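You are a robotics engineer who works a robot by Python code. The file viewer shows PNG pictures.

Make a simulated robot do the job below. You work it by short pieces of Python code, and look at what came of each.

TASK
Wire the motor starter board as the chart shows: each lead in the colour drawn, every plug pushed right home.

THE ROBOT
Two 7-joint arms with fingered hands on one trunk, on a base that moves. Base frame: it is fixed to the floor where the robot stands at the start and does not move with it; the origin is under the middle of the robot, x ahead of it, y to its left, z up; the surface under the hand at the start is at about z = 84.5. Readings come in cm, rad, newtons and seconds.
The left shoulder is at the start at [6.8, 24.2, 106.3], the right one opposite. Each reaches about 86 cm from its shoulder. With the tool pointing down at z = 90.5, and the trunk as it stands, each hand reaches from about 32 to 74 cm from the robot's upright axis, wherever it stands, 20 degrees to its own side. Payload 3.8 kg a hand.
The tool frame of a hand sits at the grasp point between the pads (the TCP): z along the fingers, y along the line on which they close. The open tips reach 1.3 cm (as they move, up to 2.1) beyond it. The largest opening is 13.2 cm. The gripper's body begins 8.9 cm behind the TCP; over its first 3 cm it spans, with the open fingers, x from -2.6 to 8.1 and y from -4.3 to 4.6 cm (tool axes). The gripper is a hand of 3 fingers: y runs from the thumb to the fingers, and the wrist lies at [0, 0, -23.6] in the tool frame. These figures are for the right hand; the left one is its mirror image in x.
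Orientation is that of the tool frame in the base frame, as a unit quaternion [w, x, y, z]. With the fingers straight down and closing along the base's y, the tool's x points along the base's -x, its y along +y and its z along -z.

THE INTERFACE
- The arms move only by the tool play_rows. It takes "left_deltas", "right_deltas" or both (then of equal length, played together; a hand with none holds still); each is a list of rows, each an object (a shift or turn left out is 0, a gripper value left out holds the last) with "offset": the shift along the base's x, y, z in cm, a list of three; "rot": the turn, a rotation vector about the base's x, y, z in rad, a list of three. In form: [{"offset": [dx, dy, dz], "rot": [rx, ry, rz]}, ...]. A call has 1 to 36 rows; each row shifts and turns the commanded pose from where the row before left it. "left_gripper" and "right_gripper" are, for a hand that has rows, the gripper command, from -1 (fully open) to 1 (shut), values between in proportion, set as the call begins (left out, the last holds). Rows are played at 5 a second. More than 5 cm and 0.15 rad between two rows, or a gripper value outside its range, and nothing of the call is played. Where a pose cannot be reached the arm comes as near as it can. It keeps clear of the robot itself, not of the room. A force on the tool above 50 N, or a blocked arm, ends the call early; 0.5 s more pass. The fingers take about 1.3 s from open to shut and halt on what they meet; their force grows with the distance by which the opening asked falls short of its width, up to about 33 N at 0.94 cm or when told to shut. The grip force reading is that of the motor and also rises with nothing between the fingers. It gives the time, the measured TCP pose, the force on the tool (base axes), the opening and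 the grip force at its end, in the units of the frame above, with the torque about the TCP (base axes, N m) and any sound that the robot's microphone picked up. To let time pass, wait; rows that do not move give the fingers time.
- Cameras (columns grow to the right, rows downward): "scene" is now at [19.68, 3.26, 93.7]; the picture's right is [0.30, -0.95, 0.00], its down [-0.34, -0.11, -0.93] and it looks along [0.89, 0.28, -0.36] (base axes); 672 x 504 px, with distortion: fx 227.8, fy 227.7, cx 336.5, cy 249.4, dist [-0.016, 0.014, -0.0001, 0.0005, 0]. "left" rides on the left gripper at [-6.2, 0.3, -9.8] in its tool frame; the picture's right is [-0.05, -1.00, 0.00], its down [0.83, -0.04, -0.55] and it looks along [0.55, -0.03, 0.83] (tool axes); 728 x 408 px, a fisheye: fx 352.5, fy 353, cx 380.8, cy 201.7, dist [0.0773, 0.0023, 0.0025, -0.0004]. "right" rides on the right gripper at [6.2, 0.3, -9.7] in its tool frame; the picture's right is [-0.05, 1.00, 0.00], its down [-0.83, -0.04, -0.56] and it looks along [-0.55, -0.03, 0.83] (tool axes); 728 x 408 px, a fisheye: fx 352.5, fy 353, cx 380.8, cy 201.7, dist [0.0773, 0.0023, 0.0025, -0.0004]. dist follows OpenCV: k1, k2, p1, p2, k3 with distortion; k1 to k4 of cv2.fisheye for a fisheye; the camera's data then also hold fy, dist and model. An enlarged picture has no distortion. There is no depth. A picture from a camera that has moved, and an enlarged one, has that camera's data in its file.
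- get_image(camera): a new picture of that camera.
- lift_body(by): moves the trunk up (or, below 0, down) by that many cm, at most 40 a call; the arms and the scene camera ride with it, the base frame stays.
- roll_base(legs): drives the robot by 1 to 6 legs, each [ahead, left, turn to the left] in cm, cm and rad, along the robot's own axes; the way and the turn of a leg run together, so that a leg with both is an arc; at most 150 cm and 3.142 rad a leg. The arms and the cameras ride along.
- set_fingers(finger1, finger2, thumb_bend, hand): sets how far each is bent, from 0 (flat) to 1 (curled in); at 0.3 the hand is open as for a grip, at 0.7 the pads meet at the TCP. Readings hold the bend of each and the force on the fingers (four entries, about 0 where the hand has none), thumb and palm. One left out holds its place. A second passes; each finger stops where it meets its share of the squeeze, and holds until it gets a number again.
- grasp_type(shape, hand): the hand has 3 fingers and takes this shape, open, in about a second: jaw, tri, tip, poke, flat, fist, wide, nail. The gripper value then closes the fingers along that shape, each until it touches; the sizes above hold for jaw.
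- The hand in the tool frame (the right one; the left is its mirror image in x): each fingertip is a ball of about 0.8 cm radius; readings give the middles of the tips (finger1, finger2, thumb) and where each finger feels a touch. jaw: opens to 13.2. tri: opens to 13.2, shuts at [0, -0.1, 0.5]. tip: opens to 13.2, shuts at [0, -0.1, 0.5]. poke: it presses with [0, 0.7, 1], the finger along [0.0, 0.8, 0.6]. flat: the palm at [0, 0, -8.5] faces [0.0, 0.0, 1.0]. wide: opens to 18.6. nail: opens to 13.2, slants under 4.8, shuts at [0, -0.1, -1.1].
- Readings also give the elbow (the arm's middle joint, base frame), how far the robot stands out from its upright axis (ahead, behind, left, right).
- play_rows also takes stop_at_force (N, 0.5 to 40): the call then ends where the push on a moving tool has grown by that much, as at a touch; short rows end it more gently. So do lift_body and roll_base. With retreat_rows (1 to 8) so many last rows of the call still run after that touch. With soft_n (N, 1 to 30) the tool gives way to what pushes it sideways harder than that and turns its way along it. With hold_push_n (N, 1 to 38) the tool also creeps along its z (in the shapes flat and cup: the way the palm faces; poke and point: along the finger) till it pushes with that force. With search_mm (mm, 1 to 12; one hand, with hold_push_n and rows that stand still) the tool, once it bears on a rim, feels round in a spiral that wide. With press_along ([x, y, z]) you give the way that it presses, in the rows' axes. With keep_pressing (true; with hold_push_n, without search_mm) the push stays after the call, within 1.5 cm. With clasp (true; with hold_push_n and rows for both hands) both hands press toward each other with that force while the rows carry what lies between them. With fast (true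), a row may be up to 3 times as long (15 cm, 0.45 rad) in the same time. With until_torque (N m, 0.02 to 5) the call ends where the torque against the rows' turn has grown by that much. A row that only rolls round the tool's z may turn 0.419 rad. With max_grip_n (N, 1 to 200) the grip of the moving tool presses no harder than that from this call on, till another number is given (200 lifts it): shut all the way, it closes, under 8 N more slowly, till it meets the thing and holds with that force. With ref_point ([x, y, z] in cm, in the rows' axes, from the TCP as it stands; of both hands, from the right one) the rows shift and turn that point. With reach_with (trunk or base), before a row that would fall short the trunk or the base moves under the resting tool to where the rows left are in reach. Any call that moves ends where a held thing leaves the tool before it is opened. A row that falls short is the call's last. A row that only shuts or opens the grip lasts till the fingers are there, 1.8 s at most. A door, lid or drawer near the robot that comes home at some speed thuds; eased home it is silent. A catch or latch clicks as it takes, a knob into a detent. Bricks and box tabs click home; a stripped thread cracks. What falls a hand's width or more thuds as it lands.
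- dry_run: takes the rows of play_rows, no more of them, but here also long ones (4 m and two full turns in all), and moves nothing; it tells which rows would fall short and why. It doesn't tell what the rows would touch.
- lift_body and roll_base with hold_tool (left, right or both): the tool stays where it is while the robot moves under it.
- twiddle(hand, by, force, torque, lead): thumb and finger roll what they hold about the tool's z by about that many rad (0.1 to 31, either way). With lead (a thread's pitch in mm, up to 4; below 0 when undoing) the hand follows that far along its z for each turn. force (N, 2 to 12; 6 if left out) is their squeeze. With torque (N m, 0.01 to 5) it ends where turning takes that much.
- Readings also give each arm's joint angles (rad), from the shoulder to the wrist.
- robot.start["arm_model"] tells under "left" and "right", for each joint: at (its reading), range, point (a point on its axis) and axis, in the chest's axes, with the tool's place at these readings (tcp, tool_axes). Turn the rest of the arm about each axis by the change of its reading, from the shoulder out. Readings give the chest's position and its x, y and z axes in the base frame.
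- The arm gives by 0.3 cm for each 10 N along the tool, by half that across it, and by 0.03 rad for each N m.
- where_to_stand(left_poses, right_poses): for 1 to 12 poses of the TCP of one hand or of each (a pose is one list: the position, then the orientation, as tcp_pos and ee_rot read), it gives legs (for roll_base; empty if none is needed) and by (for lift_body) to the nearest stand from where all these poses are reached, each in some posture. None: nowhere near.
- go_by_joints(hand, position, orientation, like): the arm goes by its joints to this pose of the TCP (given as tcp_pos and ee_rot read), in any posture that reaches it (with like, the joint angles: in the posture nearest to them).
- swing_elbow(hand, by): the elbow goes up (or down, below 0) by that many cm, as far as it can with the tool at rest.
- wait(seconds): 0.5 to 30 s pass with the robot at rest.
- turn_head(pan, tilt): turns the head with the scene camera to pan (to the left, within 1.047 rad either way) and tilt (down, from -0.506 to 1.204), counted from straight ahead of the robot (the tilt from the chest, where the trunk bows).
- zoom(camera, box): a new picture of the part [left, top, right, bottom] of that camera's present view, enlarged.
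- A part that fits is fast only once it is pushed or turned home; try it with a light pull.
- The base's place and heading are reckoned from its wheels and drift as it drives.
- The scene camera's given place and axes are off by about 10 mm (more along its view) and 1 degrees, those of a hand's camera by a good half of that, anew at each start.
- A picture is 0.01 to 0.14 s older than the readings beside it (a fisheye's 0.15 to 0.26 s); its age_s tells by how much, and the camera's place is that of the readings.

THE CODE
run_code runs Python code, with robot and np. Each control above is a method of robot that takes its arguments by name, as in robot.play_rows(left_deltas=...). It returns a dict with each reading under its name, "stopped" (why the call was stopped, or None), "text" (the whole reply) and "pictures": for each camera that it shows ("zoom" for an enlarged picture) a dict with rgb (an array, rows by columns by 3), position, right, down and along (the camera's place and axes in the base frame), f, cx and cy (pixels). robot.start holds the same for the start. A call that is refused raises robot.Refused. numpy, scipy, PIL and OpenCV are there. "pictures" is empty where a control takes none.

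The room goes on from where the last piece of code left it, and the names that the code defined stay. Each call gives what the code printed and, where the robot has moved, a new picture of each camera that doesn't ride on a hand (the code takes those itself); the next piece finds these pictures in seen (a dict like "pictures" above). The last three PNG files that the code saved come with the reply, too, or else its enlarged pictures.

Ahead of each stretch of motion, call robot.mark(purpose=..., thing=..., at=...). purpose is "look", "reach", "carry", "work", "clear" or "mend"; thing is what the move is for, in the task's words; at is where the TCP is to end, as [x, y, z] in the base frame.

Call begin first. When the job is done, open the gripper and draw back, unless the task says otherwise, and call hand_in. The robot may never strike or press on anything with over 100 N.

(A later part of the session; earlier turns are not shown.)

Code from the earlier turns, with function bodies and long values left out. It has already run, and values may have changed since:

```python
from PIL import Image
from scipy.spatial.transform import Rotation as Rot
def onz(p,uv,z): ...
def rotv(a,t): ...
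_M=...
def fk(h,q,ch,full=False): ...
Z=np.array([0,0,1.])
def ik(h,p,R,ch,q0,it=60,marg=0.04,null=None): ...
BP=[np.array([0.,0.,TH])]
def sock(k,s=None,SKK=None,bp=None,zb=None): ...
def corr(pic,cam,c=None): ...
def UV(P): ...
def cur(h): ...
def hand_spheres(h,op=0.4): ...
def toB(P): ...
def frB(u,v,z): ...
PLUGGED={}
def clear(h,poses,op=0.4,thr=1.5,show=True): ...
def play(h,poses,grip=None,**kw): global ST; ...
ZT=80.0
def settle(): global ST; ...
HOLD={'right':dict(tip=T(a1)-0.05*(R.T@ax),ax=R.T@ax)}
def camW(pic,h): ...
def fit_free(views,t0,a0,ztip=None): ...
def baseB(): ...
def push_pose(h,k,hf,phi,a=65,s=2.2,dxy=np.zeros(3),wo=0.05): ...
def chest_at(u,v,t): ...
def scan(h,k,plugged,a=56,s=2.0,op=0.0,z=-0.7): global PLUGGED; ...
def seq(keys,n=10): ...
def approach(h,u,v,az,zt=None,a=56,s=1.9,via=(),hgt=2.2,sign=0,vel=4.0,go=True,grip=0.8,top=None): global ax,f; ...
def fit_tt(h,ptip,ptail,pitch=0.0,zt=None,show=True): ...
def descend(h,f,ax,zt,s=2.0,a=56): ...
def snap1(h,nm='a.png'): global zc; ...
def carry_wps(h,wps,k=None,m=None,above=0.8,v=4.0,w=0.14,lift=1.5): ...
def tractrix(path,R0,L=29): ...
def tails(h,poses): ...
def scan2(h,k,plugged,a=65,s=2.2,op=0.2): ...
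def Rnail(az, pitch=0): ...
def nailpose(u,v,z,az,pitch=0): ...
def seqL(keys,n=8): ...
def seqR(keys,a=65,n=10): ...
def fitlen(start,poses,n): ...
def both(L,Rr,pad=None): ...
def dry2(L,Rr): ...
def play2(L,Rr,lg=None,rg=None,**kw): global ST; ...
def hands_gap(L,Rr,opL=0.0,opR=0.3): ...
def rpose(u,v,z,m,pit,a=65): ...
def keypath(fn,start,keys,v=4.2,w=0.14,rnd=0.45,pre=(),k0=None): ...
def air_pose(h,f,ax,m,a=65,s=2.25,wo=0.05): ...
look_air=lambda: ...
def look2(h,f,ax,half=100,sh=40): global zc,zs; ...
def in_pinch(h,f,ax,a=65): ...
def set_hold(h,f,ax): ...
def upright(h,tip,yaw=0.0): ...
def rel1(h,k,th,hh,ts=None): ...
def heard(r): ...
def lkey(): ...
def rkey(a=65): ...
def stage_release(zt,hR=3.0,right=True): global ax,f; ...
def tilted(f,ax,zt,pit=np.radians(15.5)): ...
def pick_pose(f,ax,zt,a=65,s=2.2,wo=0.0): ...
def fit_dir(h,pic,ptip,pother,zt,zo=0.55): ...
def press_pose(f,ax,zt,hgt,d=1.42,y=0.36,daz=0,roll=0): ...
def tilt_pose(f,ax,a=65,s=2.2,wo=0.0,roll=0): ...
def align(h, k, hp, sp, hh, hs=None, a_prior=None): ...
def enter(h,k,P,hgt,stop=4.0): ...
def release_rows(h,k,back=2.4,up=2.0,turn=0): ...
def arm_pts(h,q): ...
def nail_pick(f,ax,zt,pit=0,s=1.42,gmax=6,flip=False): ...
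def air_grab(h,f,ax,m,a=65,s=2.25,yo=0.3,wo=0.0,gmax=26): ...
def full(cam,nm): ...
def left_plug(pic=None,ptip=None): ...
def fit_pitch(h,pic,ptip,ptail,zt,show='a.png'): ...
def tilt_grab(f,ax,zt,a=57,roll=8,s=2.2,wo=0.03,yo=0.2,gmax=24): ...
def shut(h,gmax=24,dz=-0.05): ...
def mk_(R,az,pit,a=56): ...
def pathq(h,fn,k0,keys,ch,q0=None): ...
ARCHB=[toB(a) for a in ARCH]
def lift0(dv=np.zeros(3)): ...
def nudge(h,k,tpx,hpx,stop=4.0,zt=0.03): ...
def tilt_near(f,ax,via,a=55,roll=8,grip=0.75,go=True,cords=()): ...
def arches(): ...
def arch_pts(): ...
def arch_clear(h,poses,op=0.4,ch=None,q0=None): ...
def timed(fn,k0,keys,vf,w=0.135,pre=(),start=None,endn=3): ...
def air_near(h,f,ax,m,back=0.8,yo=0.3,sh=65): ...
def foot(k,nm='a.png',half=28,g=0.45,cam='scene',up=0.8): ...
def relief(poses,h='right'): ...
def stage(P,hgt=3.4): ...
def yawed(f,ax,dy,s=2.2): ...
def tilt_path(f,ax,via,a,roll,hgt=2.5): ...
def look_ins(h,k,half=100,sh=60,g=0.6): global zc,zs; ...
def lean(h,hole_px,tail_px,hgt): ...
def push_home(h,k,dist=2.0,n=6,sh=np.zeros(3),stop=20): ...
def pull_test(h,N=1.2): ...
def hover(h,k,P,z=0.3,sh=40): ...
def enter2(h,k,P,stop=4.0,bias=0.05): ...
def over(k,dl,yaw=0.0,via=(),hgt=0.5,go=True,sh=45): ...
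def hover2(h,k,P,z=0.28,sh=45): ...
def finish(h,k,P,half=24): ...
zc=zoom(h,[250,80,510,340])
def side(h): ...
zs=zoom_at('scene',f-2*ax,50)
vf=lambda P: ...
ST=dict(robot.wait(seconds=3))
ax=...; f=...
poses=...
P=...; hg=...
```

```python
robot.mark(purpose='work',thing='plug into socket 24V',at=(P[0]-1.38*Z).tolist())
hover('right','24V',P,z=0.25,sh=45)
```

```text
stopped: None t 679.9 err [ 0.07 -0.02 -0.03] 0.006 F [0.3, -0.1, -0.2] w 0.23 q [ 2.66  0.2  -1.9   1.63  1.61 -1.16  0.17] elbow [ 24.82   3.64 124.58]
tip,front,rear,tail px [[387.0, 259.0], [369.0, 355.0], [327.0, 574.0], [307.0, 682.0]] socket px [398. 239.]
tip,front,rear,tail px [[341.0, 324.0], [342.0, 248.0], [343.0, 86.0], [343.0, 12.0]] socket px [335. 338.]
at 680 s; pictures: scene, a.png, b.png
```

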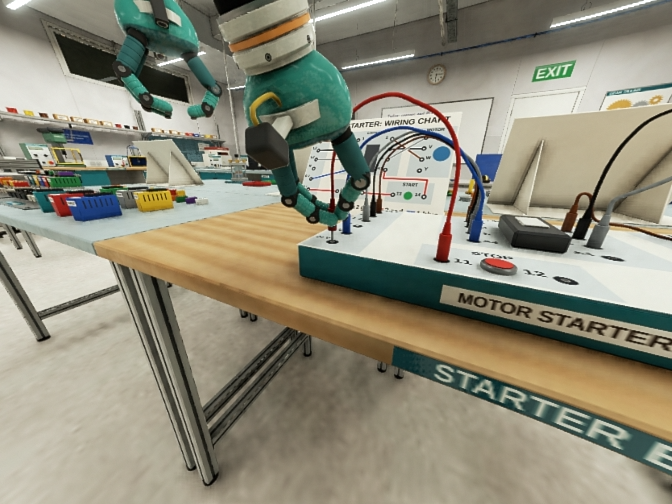

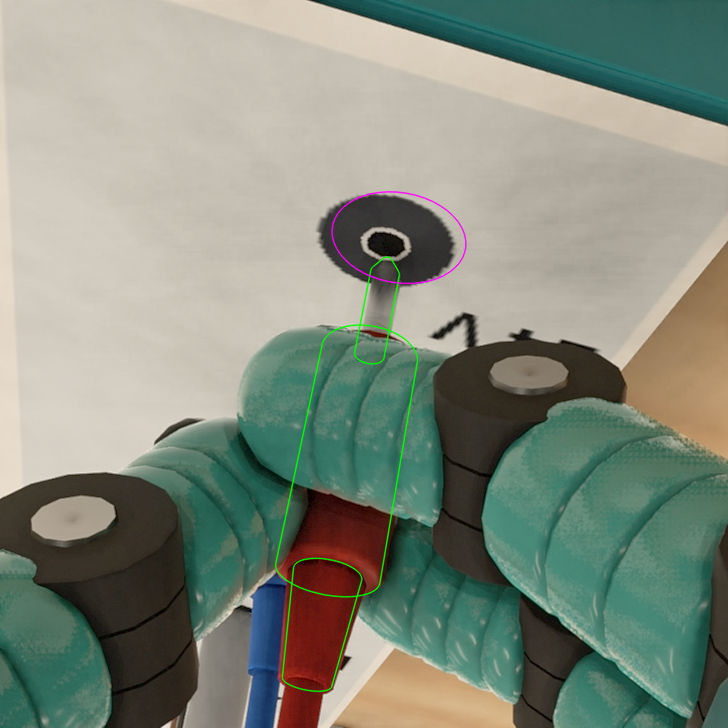

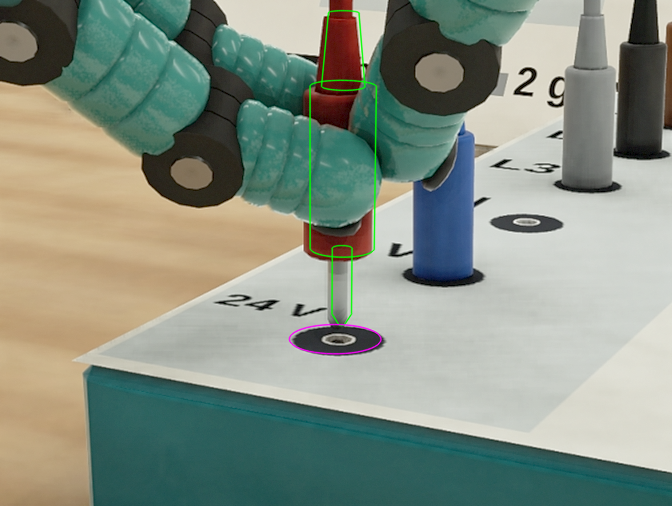

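```python
P,hg=align('right','24V',{'tip':(387,258),'rear':(328,570),'tail':(305,686)},{'tip':(337,328),'front':(337,251),'rear':(339,92),'tail':(341,17)},(386,244),(338,339)); print(hg)
dep=enter2('right','24V',P,bias=0.02); settle(); print(ST['right_fingertips'],ST['right_finger forces']); look_ins('right','24V',100,45)
```

```text
hole-tip [-0.02 -0.04 -0.18] axis [-0.01  0.   -1.  ] tilt 0.9 res [-0.1  0.  -0.3  0.6  0.2 -1.1 -0.3  0.1  0.1  0.2  0.  -0.7 -0.2 -0.3]
0.18407098325114646
stopped: stopped in row 7 (right hand): the force on the tool changed by as much as was asked; the commanded pose now lies on the row's line, as far along as the tool got t 682.3 posB [35.44 28.95 87.65] F [-1.4, -0.3, -2.7] w 0.25 ff 17.0 fF [0.0, 11.4, 0.0, 0.0, 14.0, 0.0]
depth 0.75
[[1.18, -0.12, 0.18], [-1.2, 1.2, 0.5], [-0.01, -0.7, 0.22]] [0.0, 14.6, 0.0, 0.0, 19.6, 0.1]
tip,front,rear,tail px [[387.0, 270.0], [368.0, 365.0], [327.0, 584.0], [306.0, 691.0]] socket px [383. 314.]
tip,front,rear,tail px [[338.0, 320.0], [339.0, 245.0], [340.0, 85.0], [341.0, 13.0]] socket px [334. 283.]
at 683 s; pictures: scene, a.png, b.png
```

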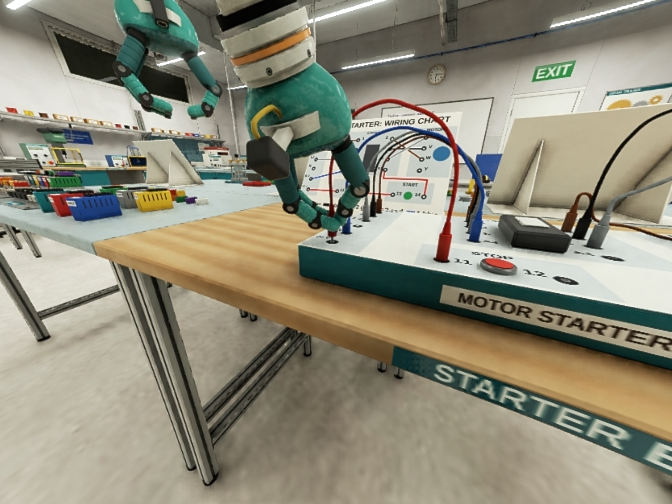

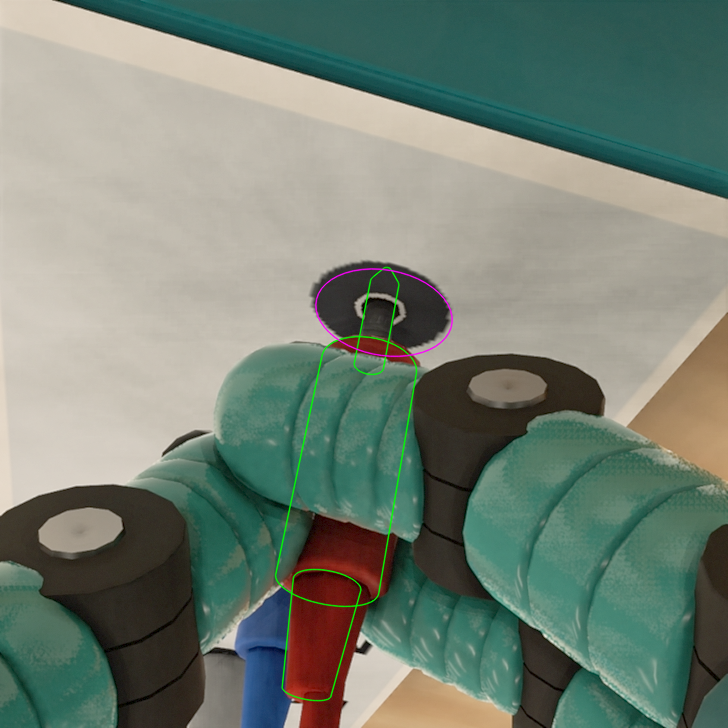

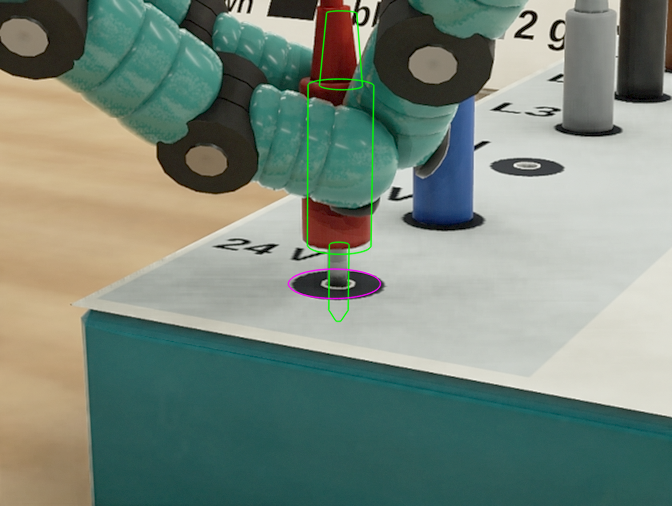

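```python
ok=push_home('right','24V',2.0); foot('24V','b.png',26)
if ok: pull_test('right',1.5)
foot('24V','a.png',26)
```

```text
stopped: stopped in row 6 (right hand): the force on the tool changed by as much as was asked; the commanded pose now lies on the row's line, as far along as the tool got t 684.9 posB [35.35 28.99 86.9 ] F [0.2, -4.3, 4.3] w 0.28 ff 31.8 fF [0.0, 18.6, 0.0, 0.1, 32.0, 0.0]
['heard: snap'] down 0.8 [[1.19, -0.31, -0.05], [-1.2, 1.2, 0.5], [0.02, -0.59, 0.23]] [1.91 2.35 2.32]
stopped: None t 685.8 posB [35.37 28.79 86.94] F [0.4, -1.3, -0.9] w 0.27 ff 32.0 fF [0.0, 19.4, 0.1, 0.0, 29.4, 0.1]
mean [0.82, -0.95, -0.33] rose 0.04 []
at 686 s; pictures: scene, b.png, a.png
```

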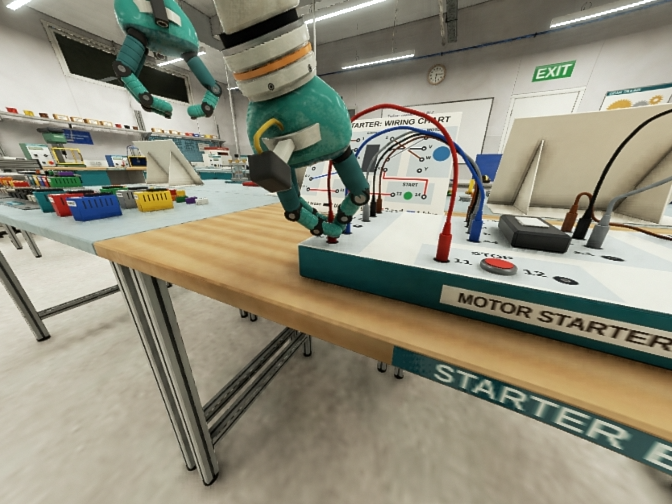

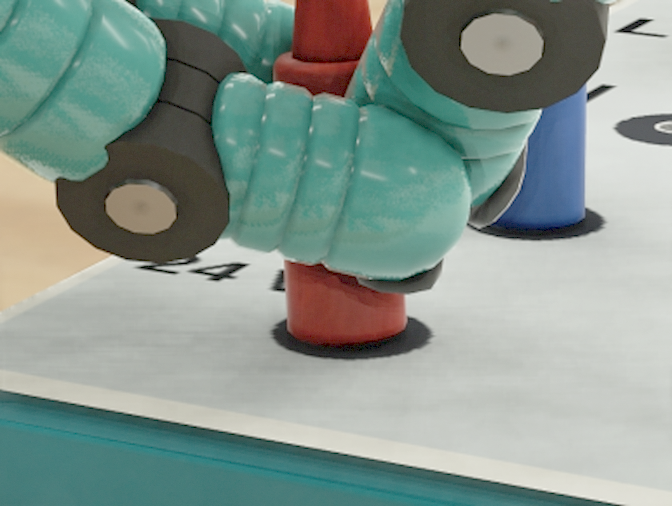

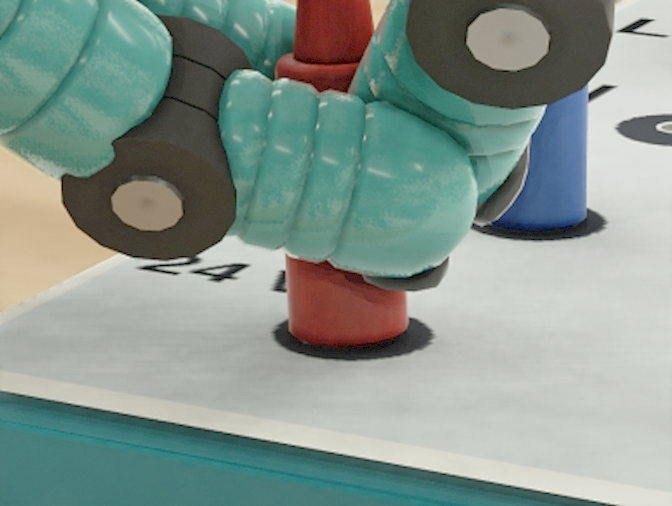

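```python
PLUGGED['24V']='red'
ARCHB.append(np.array([(36,16.5,88.5),(36,16.5,93),(36,18.5,97.5),(36,23,99.3),(36,27.5,97.5),(36,29.5,93),(36,29.5,88.5)]))
print('     ',' '.join('%4d'%m for m in range(0,360,15)))
scan2('right','A1',[]); scan2('right','A1',['14']); scan2('right','14',['A1']); scan2('right','12',['A1','14']); scan2('right','13',['A1','14']); scan2('right','12',['A1','14','13']); scan2('right','13',['A1','14','12'])
D=arch_pts(); C,r_,nm=hand_spheres('right',0.2)
for k in ('A1','14','12','13'):
    o=[]
    for m in range(0,360,15):
        p,R=push_pose('right',k,0.0,np.radians(m-180),65,2.2); o.append((np.linalg.norm((p+C@R.T)[:,None]-D[None],axis=2)-r_[:,None]).min())
    print('a',k.ljust(3),' '.join('%4.1f'%min(v,9) for v in o))
Lp=robot.get_image(camera='left')['pictures']['left']; Image.fromarray(Lp['rgb']).save('c.png')
```

```text
0   15   30   45   60   75   90  105  120  135  150  165  180  195  210  225  240  255  270  285  300  315  330  345
r A1  -0.0 -1.0 -1.1 -0.5 -0.5 -0.1 -0.1 -0.3 -0.3 -0.1  0.7  0.8  1.1  1.6  1.9  1.5  0.8  0.2 -0.1  0.1  0.7  1.3  1.5  0.8
r A1  -0.0 -1.0 -1.1 -0.5 -0.5 -0.1 -0.1 -0.3 -0.3 -0.1  0.7  0.8  1.1  1.6  1.9  1.5  0.8  0.2 -0.1  0.1  0.7  1.3  1.5  0.8
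r 14   1.5  1.6  1.9  1.8  1.3  0.9  0.6  0.4  0.5  0.7  1.2  1.4  1.4  1.5  1.7  2.0  2.4  2.8  2.9  2.5  2.2  1.9  1.7  1.5
r 12   1.5  1.6  1.9  1.8  1.3  0.9  0.6  0.4  0.5  0.7  1.2  1.4  1.3  1.5  1.7  2.0  2.4  2.8  2.9  2.5  2.2  1.9  1.6  1.5
r 13   1.3  1.5  1.7  2.0  2.4  2.8  2.9  2.5  2.2  1.9  1.6  1.5  1.5  1.6  1.9  1.8  1.3  0.9  0.6  0.4  0.5  0.7  1.2  1.4
r 12   1.5  1.6  1.9  1.8  1.3  0.9  0.6  0.4  0.5  0.7  1.2  1.4  1.3  1.5  1.7  2.0  2.4  2.8  2.9  2.5  2.2  1.9  1.6  1.5
r 13   1.3  1.5  1.7  2.0  2.4  2.8  2.9  2.5  2.2  1.9  1.6  1.5  1.5  1.6  1.9  1.8  1.3  0.9  0.6  0.4  0.5  0.7  1.2  1.4
a A1  -1.8 -1.1 -0.6 -0.3 -0.8  0.1  1.1  1.8  2.5  3.1  3.5  3.8  3.7  3.1  2.5  1.8  1.2  0.5 -0.5 -1.0 -0.5 -0.7 -1.0 -2.3
a 14   4.3  5.5  6.3  6.9  8.7  9.0  9.0  9.0  9.0  9.0  9.0  9.0  9.0  9.0  9.0  9.0  9.0  9.0  9.0  9.0  9.0  7.4  5.4  4.7
a 12   1.2 -0.7 -1.3  0.6 -0.9 -0.8  0.1  1.6  2.1  3.3  3.9  4.6  5.7  6.9  7.8  8.5  8.6  7.8  6.8  5.1  3.1  2.4  2.1  3.6
a 13   1.5  1.6  3.6  5.9  6.8  7.7  8.2  9.0  9.0  9.0  9.0  9.0  9.0  9.0  9.0  9.0  9.0  9.0  8.8  8.3  6.6  5.6  3.4  2.0
at 686 s; pictures: c.png
```

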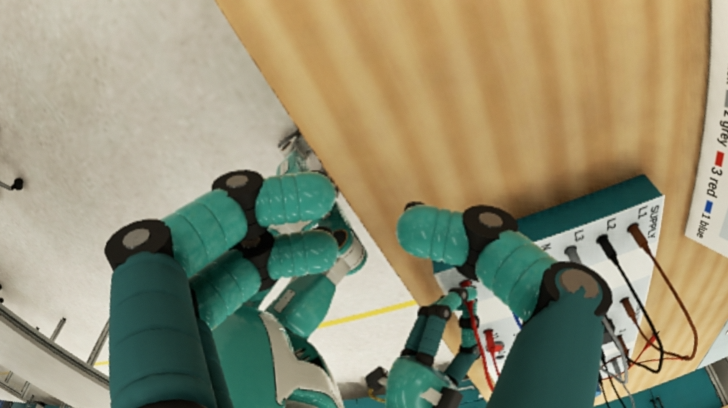

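```python
print(_M['left']['rg'].T,_M['right']['rg'].T)
kL=lkey(); kR=rkey(); print(kL,kR)
def worst(o): return (max(x[0] for x in o),min(x[1] for x in o))
LA=[(50,-5,112,45,0),(66,-17,95,40,0),(66,-17,81,40,0)]
LH=[(60,-24,98,20,20),(44,-30,120,-30,50),(45,-3,124,-60,56),(47,-3,118,-60,56)]
LS=[(45,-12,112,-80,36),(44,-24,96,-90,0),(43.5,-27.2,81.6,-93,-30)]
LB=[(45,-30,90,-120,-15),(49,-36,85,-178,0),(49,-36,81,-178,0)]
LH2=[(48,-34,100,-150,25),(42,-25,124,-90,56),(37,3,124,-70,56),(37,4,118,-70,56)]
LS2=[(36.5,-6,112,-85,36),(36.5,-15,98,-90,0),(36.5,-17.5,86,-90,-22)]
RA=[(33,-5,95,195,85),(41,-3,91,195,90),(45,0,86.7,200,90)]
R12=[(32,0,95,200,88),(36,6.5,86.7,200,90)]
R13=[(30,-5,96,230,60),(36.5,-17.5,85.8,266,12),(36,-4.5,86.7,220,90)]
R14=[(36,-18,96,240,60),(43.5,-27,81.6,262,16),(36,-14.5,86.7,230,90)]
import itertools
for u,v,t in [(0,-22,0),(3,-25,0),(0,-15,-0.2),(-3,-10,-0.3),(3,-15,-0.2),(0,-5,-0.4),(5,-30,0),(3,-20,-0.2)]:
    ch=chest_at(u,v,t); q=None; k=kL; s=''
    for nm,K in (('A',LA),('H',LH),('S',LS),('B',LB),('H2',LH2),('S2',LS2)):
        if nm=='A': q=np.array(ST['left_joint angles']); q,e=ik('left',*nailpose(*K[0]),ch,q,80); k=K[0]
        o,q=pathq('left',nailpose,k,K,ch,q); k=K[-1]; s+=' %s%s'%(nm,worst(o))
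    q=np.array(ST['right_joint angles']); q,e=ik('right',*rpose(*RA[0]),ch,q,80); k=RA[0]; s+=' |'
    for nm,K in (('A1',RA),('12',R12),('13',R13),('14',R14)):
        o,q=pathq('right',rpose,k,K,ch,q); k=K[-1]; s+=' %s%s'%(nm,worst(o))
    print((u,v,t),s)
```

```text
[[-1.15 -0.4  -2.57  0.03 -2.86 -2.01 -3.  ]
 [ 2.97  2.57  2.57  2.51  2.86  2.01  3.  ]] [[-1.15 -0.4  -2.57  0.03 -2.86 -2.01 -3.  ]
 [ 2.97  2.57  2.57  2.51  2.86  2.01  3.  ]]
[ 37.25  57.06 101.11  62.07  -6.11] [ 36.08  28.96  86.87 168.89  97.01]
(0, -22, 0)  A(0.0, 0.06) H(0.0, 0.36) S(0.0, 0.22) B(9.1, 0.04) H2(0.0, 0.04) S2(0.0, 0.04) | A1(0.0, 0.2) 12(0.0, 0.18) 13(0.0, 0.04) 14(0.0, 0.21)
(3, -25, 0)  A(0.0, 0.05) H(0.0, 0.37) S(0.0, 0.21) B(6.6, 0.04) H2(0.0, 0.04) S2(0.0, 0.04) | A1(0.0, 0.17) 12(0.0, 0.15) 13(0.0, 0.04) 14(0.0, 0.14)
(0, -15, -0.2)  A(0.0, 0.06) H(0.0, 0.33) S(0.0, 0.21) B(6.5, 0.04) H2(0.0, 0.12) S2(0.0, 0.04) | A1(0.0, 0.19) 12(0.0, 0.16) 13(0.0, 0.04) 14(0.0, 0.2)
(-3, -10, -0.3)  A(0.0, 0.05) H(0.0, 0.33) S(0.0, 0.2) B(7.5, 0.04) H2(0.0, 0.04) S2(0.0, 0.04) | A1(0.0, 0.22) 12(0.0, 0.19) 13(0.0, 0.06) 14(0.0, 0.22)
(3, -15, -0.2)  A(0.0, 0.07) H(0.0, 0.25) S(0.0, 0.21) B(2.3, 0.04) H2(0.0, 0.18) S2(0.0, 0.09) | A1(0.0, 0.16) 12(0.0, 0.13) 13(0.0, 0.04) 14(0.0, 0.11)
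(0, -5, -0.4)  A(0.0, 0.07) H(0.0, 0.19) S(0.0, 0.19) B(5.5, 0.04) H2(0.0, 0.14) S2(0.0, 0.04) | A1(0.0, 0.2) 12(0.0, 0.17) 13(0.0, 0.13) 14(0.0, 0.23)
(5, -30, 0)  A(0.0, 0.04) H(0.0, 0.3) S(0.0, 0.23) B(2.3, 0.04) H2(0.0, 0.04) S2(0.0, 0.04) | A1(0.0, 0.16) 12(0.0, 0.05) 13(1.1, 0.04) 14(0.0, 0.1)
(3, -20, -0.2)  A(0.0, 0.04) H(0.0, 0.31) S(0.0, 0.22) B(1.4, 0.04) H2(0.0, 0.04) S2(0.0, 0.14) | A1(0.0, 0.15) 12(0.0, 0.13) 13(0.0, 0.04) 14(0.0, 0.21)
at 686 s; pictures: none, as the robot has not moved
```

```python
def trace(h,fn,K,ch,q,show=True):
    k=K[0]; q,e=ik(h,*fn(*k),ch,q,80)
    for kk in K[1:]:
        o,q=pathq(h,fn,k,[kk],ch,q); k=kk; P=fk(h,q,ch,True)[2]
        if show: print(' ',kk,o[0],np.round(q,2),'elb',np.round(toB(P[3])[0]),'d',round(np.linalg.norm(P[5]-P[1]),1))
    return q
for st in [(3,-15,-0.2),(6,-28,-0.1)]:
    print(st); ch=chest_at(*st)
    trace('left',nailpose,LA+LH+LS+LB+LH2+LS2,ch,np.array(ST['left_joint angles']))
print('right'); trace('right',rpose,RA+R12+R13+R14,chest_at(0,-8,-0.3),np.array(ST['right_joint angles']))
```

```text
(3, -15, -0.2)
  (66, -17, 95, 40, 0) (0.0, 0.35) [ 2.14  0.78 -1.37  1.12 -1.39  1.66  0.15] elb [ 48.   7. 115.] d 55.7
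  (66, -17, 81, 40, 0) (0.0, 0.58) [ 1.94  0.74 -1.44  1.16 -1.5   1.43  0.17] elb [ 49.   7. 108.] d 55.0
  (60, -24, 98, 20, 20) (0.0, 0.35) [ 2.29  0.68 -1.44  1.46 -1.59  1.66  0.23] elb [ 47.   3. 119.] d 50.2
  (44, -30, 120, -30, 50) (0.0, 0.31) [ 2.66  0.8  -1.16  1.96 -1.67  1.6  -0.09] elb [ 41.   6. 130.] d 39.4
  (45, -3, 124, -60, 56) (0.0, 0.37) [ 2.16  1.95 -0.74  2.14 -0.86  1.17 -1.41] elb [ 26.  35. 119.] d 35.0
  (47, -3, 118, -60, 56) (0.0, 0.25) [ 2.07  2.07 -0.87  2.26 -0.87  0.95 -1.54] elb [ 23.  36. 119.] d 31.8
  (45, -12, 112, -80, 36) (0.0, 0.37) [ 2.11  1.53 -0.89  2.15 -1.    1.29 -1.5 ] elb [ 38.  28. 119.] d 34.9
  (44, -24, 96, -90, 0) (0.0, 0.41) [ 2.22  0.76 -1.3   1.84 -1.29  1.6  -1.36] elb [ 47.   6. 117.] d 42.4
  (43.5, -27.2, 81.6, -93, -30) (0.0, 0.21) [ 2.14  0.22 -1.62  1.31 -1.37  1.8  -1.48] elb [ 44. -10. 110.] d 52.8
  (45, -30, 90, -120, -15) (0.0, 0.3) [ 2.25  0.4  -1.45  1.52 -1.43  1.7  -1.88] elb [ 46.  -6. 115.] d 49.0
  (49, -36, 85, -178, 0) (2.3, 0.04) [ 2.02  0.36 -1.29  1.38 -1.64  1.56 -2.96] elb [ 47.  -5. 108.] d 51.6
  (49, -36, 81, -178, 0) (2.2, 0.04) [ 2.04  0.35 -1.45  1.37 -1.59  1.42 -2.96] elb [ 46.  -6. 108.] d 51.7
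  (48, -34, 100, -150, 25) (0.0, 0.18) [ 2.02  0.42 -0.86  1.16 -1.33  1.82 -2.71] elb [ 47.  -3. 110.] d 55.1
  (42, -25, 124, -90, 56) (0.0, 0.59) [ 2.05  0.99 -0.46  1.92 -1.26  1.36 -1.32] elb [ 47.  15. 116.] d 40.4
  (37, 3, 124, -70, 56) (0.0, 0.29) [ 1.25  1.51  0.69  2.09 -0.85  1.72 -1.23] elb [ 34.  34. 110.] d 36.2
  (37, 4, 118, -70, 56) (0.0, 0.19) [ 1.12  1.3   0.86  2.25 -0.9   1.82 -1.19] elb [ 36.  32. 103.] d 32.1
  (36.5, -6, 112, -85, 36) (0.0, 0.19) [ 1.53  1.49  0.    2.32 -0.87  1.56 -1.37] elb [ 37.  31. 112.] d 30.2
  (36.5, -15, 98, -90, 0) (0.0, 0.19) [ 2.    0.89 -0.91  2.25 -1.22  1.82 -1.07] elb [ 48.  11. 113.] d 32.1
  (36.5, -17.5, 86, -90, -22) (0.0, 0.09) [ 1.95  0.56 -1.29  2.01 -1.41  1.92 -1.03] elb [ 48.   1. 107.] d 38.3
(6, -28, -0.1)
  (66, -17, 95, 40, 0) (0.0, 0.39) [ 2.13  1.02 -1.41  1.41 -1.34  1.62  0.09] elb [ 47.   6. 116.] d 51.1
  (66, -17, 81, 40, 0) (0.0, 0.63) [ 1.92  0.97 -1.48  1.45 -1.48  1.38  0.12] elb [ 47.   6. 110.] d 50.4
  (60, -24, 98, 20, 20) (0.0, 0.39) [ 2.28  0.95 -1.44  1.82 -1.57  1.62  0.23] elb [ 46.   3. 120.] d 42.8
  (44, -30, 120, -30, 50) (0.0, 0.26) [ 2.65  1.12 -1.04  2.25 -1.49  1.56 -0.15] elb [ 39.   6. 129.] d 32.1
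  (45, -3, 124, -60, 56) (0.0, 0.38) [ 2.23  2.19 -0.94  1.99 -0.58  1.3  -1.88] elb [ 16.  26. 117.] d 38.8
  (47, -3, 118, -60, 56) (0.0, 0.29) [ 2.19  2.27 -1.12  2.11 -0.58  1.13 -2.04] elb [ 14.  26. 117.] d 35.8
  (45, -12, 112, -80, 36) (0.0, 0.35) [ 2.16  1.87 -1.02  2.16 -0.73  1.33 -1.92] elb [ 27.  24. 119.] d 34.5
  (44, -24, 96, -90, 0) (0.0, 0.35) [ 2.21  1.05 -1.29  2.17 -1.22  1.55 -1.42] elb [ 46.   6. 119.] d 34.3
  (43.5, -27.2, 81.6, -93, -30) (0.0, 0.28) [ 2.14  0.48 -1.65  1.82 -1.4   1.73 -1.32] elb [ 49. -11. 112.] d 42.7
  (45, -30, 90, -120, -15) (0.0, 0.34) [ 2.23  0.66 -1.44  1.98 -1.42  1.66 -1.78] elb [ 48.  -6. 116.] d 39.0
  (49, -36, 85, -178, 0) (0.5, 0.04) [ 1.99  0.6  -1.31  1.77 -1.57  1.55 -2.96] elb [ 49.  -6. 109.] d 43.9
  (49, -36, 81, -178, 0) (0.5, 0.04) [ 2.02  0.6  -1.47  1.76 -1.57  1.4  -2.96] elb [ 49.  -7. 109.] d 44.1
  (48, -34, 100, -150, 25) (0.0, 0.26) [ 2.11  0.8  -1.16  1.59 -0.98  1.61 -2.74] elb [ 49.  -1. 115.] d 47.6
  (42, -25, 124, -90, 56) (0.0, 0.48) [ 2.25  1.54 -0.85  2.03 -0.66  1.11 -1.76] elb [ 35.  18. 121.] d 37.7
  (37, 3, 124, -70, 56) (0.0, 0.15) [ 2.16  2.42 -0.94  1.89 -0.29  1.56 -2.22] elb [  9.  25. 116.] d 41.0
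  (37, 4, 118, -70, 56) (0.0, 0.04) [ 2.29  2.53 -1.19  2.03 -0.35  1.51 -2.34] elb [  7.  25. 113.] d 37.8
  (36.5, -6, 112, -85, 36) (0.0, 0.24) [ 2.19  2.21 -1.02  2.27 -0.49  1.46 -2.17] elb [ 16.  26. 117.] d 31.5
  (36.5, -15, 98, -90, 0) (0.8, 0.04) [ 1.73  1.07 -0.53  2.47 -1.07  1.97 -1.16] elb [ 45.  11. 108.] d 26.0
  (36.5, -17.5, 86, -90, -22) (0.0, 0.04) [ 1.82  0.79 -1.21  2.38 -1.41  1.97 -1.01] elb [ 49.   1. 106.] d 28.5
right
  (41, -3, 91, 195, 90) (0.0, 0.29) [ 2.68  0.39 -1.75  1.94  1.57 -0.95 -0.48] elb [ 28. -32. 127.] d 39.9
  (45, 0, 86.7, 200, 90) (0.0, 0.4) [ 2.57  0.27 -1.79  1.75  1.52 -0.89 -0.64] elb [ 30. -30. 123.] d 44.4
  (32, 0, 95, 200, 88) (0.0, 0.16) [ 2.8   0.38 -1.58  2.07  1.71 -1.02 -0.43] elb [ 25. -30. 131.] d 36.8
  (36, 6.5, 86.7, 200, 90) (0.0, 0.26) [ 2.71  0.08 -1.71  1.81  1.53 -0.93 -0.36] elb [ 28. -22. 125.] d 43.1
  (30, -5, 96, 230, 60) (0.0, 0.36) [ 2.61  0.41 -1.48  1.82  2.16 -1.38 -1.4 ] elb [ 29. -33. 126.] d 42.8
  (36.5, -17.5, 85.8, 266, 12) (0.0, 0.1) [ 2.43  0.02 -1.86  1.43  1.94 -1.91 -2.16] elb [ 32. -23. 116.] d 50.8
  (36, -4.5, 86.7, 220, 90) (0.0, 0.34) [ 2.47  0.51 -1.7   2.18  1.3  -0.9  -0.73] elb [ 30. -38. 122.] d 34.0
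  (36, -18, 96, 240, 60) (0.0, 0.4) [ 2.57  0.75 -1.64  1.91  2.11 -1.39 -1.86] elb [ 26. -44. 127.] d 40.6
  (43.5, -27, 81.6, 262, 16) (0.0, 0.26) [ 2.34  0.2  -2.03  1.37  1.82 -1.74 -2.34] elb [ 33. -30. 115.] d 51.8
  (36, -14.5, 86.7, 230, 90) (0.0, 0.17) [ 2.37  0.89 -1.77  2.34  1.33 -0.8  -1.18] elb [ 26. -50. 121.] d 29.7
at 686 s; pictures: none, as the robot has not moved
```

```python
h='right'; m=rkey()[3]
pre=release_rows('right','24V')
R1=keypath(rpose,pre[-1],[(29,29.5,93,m+2,94),(27.5,18,100,178,90),(26,-13,100,186,80)],v=4.2)
Rr=relief([cur(h)]+pre+R1)
k0=lkey(); L=keypath(nailpose,cur('left'),[(38,41,110,58,5)],k0=k0,v=3.0)
L=[cur('left')]*(len(Rr)-len(L))+L; print(len(Rr))
hands_gap(L,Rr,0.7,0.4); clear('right',Rr,0.3); arch_clear('right',Rr[4:]); arch_clear('left',L); dry2(L,Rr)
# sweep of both hands during the roll
b0=baseB(); b1=np.array([0,-12,-0.25])
def moved(P,b):
    x,y,hh=ST['robot x, y, heading']; Rz=rotv(Z,b[2]-b0[2]); return frB(b[0],b[1],0)+Rz@(P[0]-np.array([x,y,0])),Rz@P[1]
D=arch_pts()
for hh_,P in (('left',L[-1]),('right',Rr[-1])):
    Ps=[moved(P,b0+(b1-b0)*t) for t in np.linspace(0,1,15)]; C,r_,nm=hand_spheres(hh_,0.5)
    print(hh_,np.round(toB(Ps[-1][0])[0],1),min((np.linalg.norm((p+C@R.T)[:,None]-D[None],axis=2)-r_[:,None]).min() for p,R in Ps)); clear(hh_,Ps,0.5,thr=8)
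print(ST['stands out'] if 'stands out' in ST else [ (k,v) for k,v in ST.items() if 'out' in k or 'ahead' in k])
```

```text
plug in tool [-0.69  0.54  0.36]
19
hands gap (22.5, 'f2', 'f2', 4)
clear {'board': (0.41, 'f1', 1), 'plug24V': (-0.19, 'f2', 0)}
right arch hand (2.2, 'thumb', 0, 'arch6') arm (14.2, 0, 'arch6')
left arch hand (16.7, 'thumb', 18, 'arch6') arm (31.0, 18, 'arch6')
right hand would fall short: row 16, 17, 18, 19 (row 16: joint 4, 6 at its end (1 is at the shoulder); short by 2.8 cm and 0.017 rad; another posture of the arm reaches the last pose; with reach_with the robot looks for 
left [ 55.    0.8 109.4] 7.89947608089756
clear {}
right [ 25.  -46.4 100.3] 26.261928692909763
clear {}
[57.5, 28.0, 57.5, 30.9]
at 686 s; pictures: scene
```

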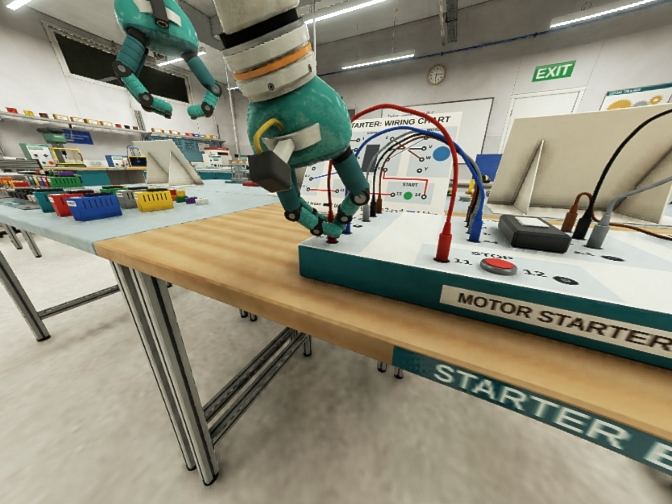

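```python
R1=keypath(rpose,pre[-1],[(29,29.5,93,m+2,94),(28,18,99,178,88),(31,2,98,184,82),(35,-15,96,190,78)],v=4.2)
Rr=relief([cur(h)]+pre+R1)
L=keypath(nailpose,cur('left'),[(38,41,110,58,5)],k0=k0,v=2.0)
L=[cur('left')]*(len(Rr)-len(L))+L; print(len(Rr))
hands_gap(L,Rr,0.7,0.4); clear('right',Rr,0.3); arch_clear('right',Rr[4:]); arch_clear('left',L)
Ps=[moved(Rr[-1],b0+(b1-b0)*t) for t in np.linspace(0,1,15)]; print(np.round(toB(Ps[-1][0])[0],1)); clear('right',Ps,0.5,thr=8)
if dry2(L,Rr):
    robot.mark(purpose='clear',thing='plug in socket 24V',at=Rr[-1][0].tolist())
    play2(L,Rr,rg=0.73); settle(); foot('24V','a.png',22)
    for c,nm in (('left','b.png'),('right','c.png')): Image.fromarray(robot.get_image(camera=c)['pictures'][c]['rgb']).save(nm)
```

```text
19
hands gap (22.5, 'f2', 'f2', 4)
clear {'board': (0.41, 'f1', 1), 'plug24V': (-0.19, 'f2', 0)}
right arch hand (2.2, 'thumb', 0, 'arch6') arm (14.2, 0, 'arch6')
left arch hand (16.7, 'thumb', 18, 'arch6') arm (31.0, 18, 'arch6')
[ 32.8 -51.3  96.3]
clear {}
every row is in reach
stopped: None t 691.0
  left err [-0.13 -0.04 -0.01] w 1.82 fF [0.1, 0.0, 0.0, 0.0, 0.1, 0.0] q [ 2.4   1.34 -1.37  1.64 -1.21  1.9   0.21]
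  right err [-0.06 -0.02  0.14] w 1.8 fF [0.0, 0.1, 0.0, 0.0, 0.0, 0.0] q [ 2.37  1.84 -1.62  2.31  1.77 -1.41 -1.2 ]
at 691 s; pictures: scene, a.png, b.png, c.png
```

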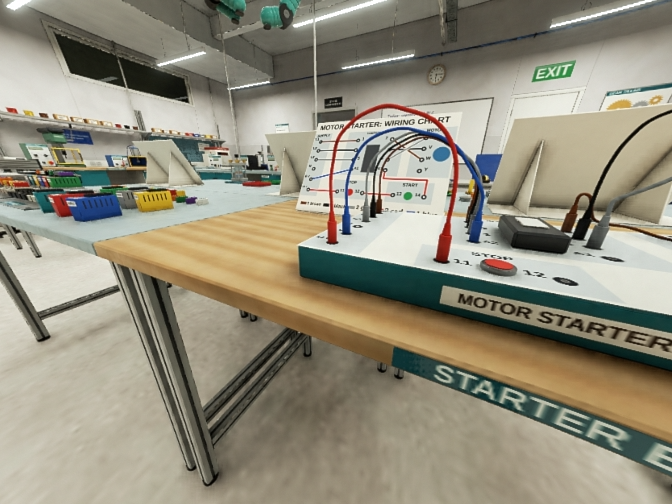

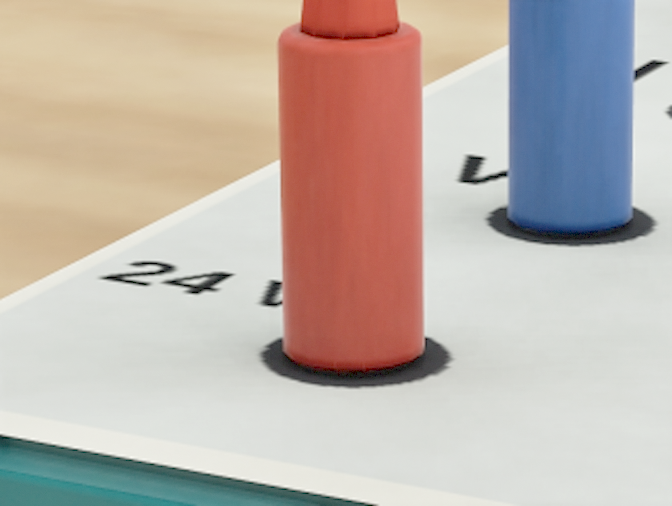

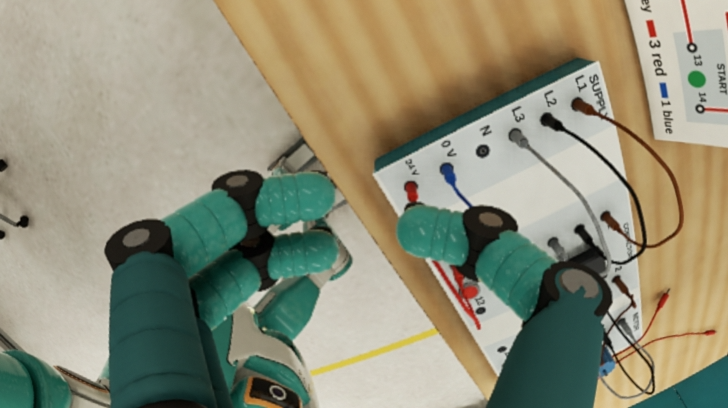

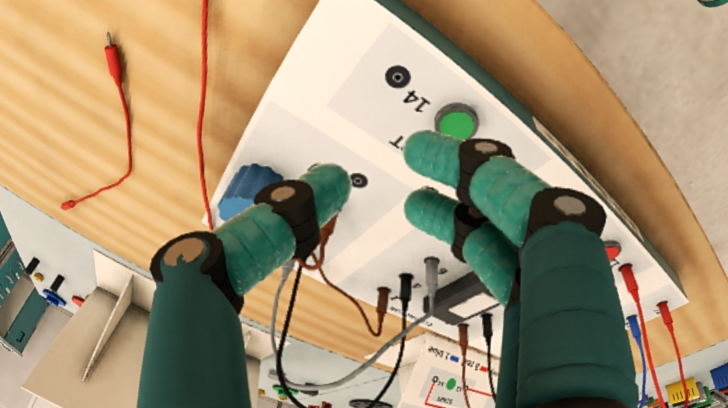

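```python
zc=robot.zoom(camera='left',box=[620,255,728,363])['pictures']['zoom']; Image.fromarray(zc['rgb']).save('a.png'); zl=zc
zc=robot.zoom(camera='right',box=[50,0,280,230])['pictures']['zoom']; Image.fromarray(zc['rgb']).save('b.png'); zr=zc
print(zl['rgb'].shape,zr['rgb'].shape)
```

```text
(728, 728, 3) (728, 728, 3)
at 691 s; pictures: a.png, b.png
```

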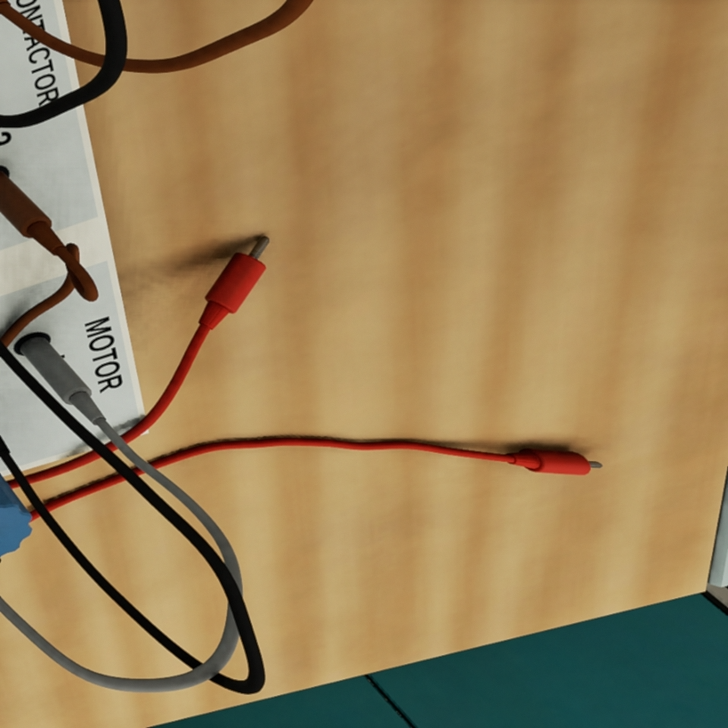

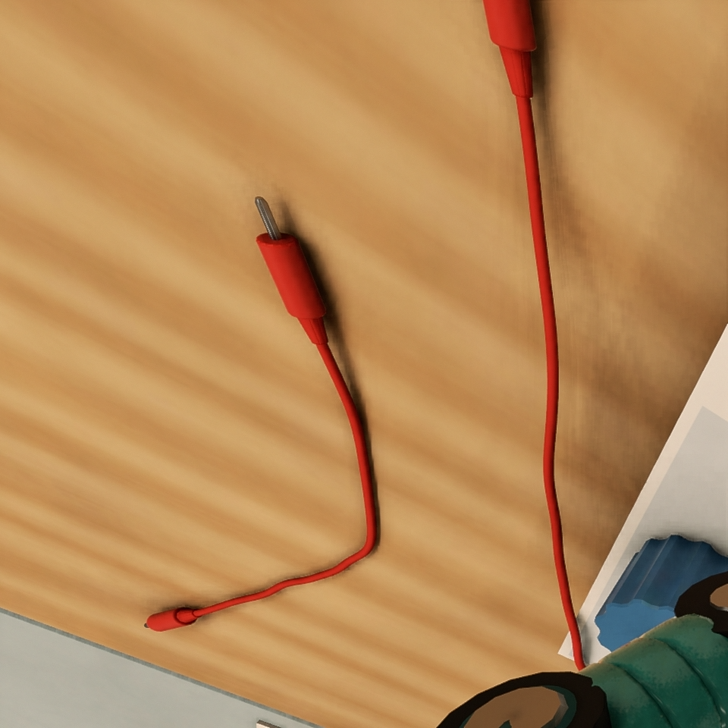

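```python
pl=camW(zl,'left'); pr=camW(zr,'right')
t=onz(pl,[(264,237)],ZT+0.14)[0]; print('A far tip',toB(t))
for zt_ in (1.5,2,2.5,3,3.5):
    e=onz(pl,[(207,324)],ZT+zt_)[0]; d=t-e; print(zt_,toB(e)[0],'len',round(np.linalg.norm(d),2),'az',round(np.degrees(np.arctan2(d[1],d[0])-BP[-1][2])),'pitch',round(np.degrees(np.arcsin(-d[2]/np.linalg.norm(d)))))
for nm,pc,a_,b_ in (('B far',pl,(602,465),(510,458)),('B near',pr,(258,197),(319,341)),('B far r',pr,(143,627),(197,613))):
    t_,e=onz(pc,[a_,b_],ZT+0.55); d=t_-e; print(nm,toB(t_)[0],toB(e)[0],round(np.linalg.norm(d),2),round(np.degrees(np.arctan2(d[1],d[0])-BP[-1][2])))
print('A near tail',toB(onz(pr,[(523,95)],ZT+0.7)),toB(onz(pr,[(513,43)],ZT+0.6)))
```

```text
A far tip [[ 69.59 -16.    80.14]]
1.5 [ 65.75 -18.95  81.5 ] len 5.03 az 37 pitch 16
2 [ 65.43 -18.11  82.  ] len 5.02 az 27 pitch 22
2.5 [ 65.12 -17.27  82.5 ] len 5.21 az 16 pitch 27
3 [ 64.81 -16.44  83.  ] len 5.59 az 5 pitch 31
3.5 [ 64.49 -15.6   83.5 ] len 6.12 az -5 pitch 33
B far [ 84.29 -43.4   80.55] [ 79.85 -40.21  80.55] 5.47 -36
B near [ 48.12 -36.79  80.55] [ 53.1  -34.75  80.55] 5.39 -158
B far r [ 84.9  -44.17  80.55] [ 80.14 -40.87  80.55] 5.79 -35
A near tail [[ 38.94 -29.43  80.7 ]] [[ 37.85 -30.    80.6 ]]
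at 691 s; pictures: none, as the robot has not moved
```

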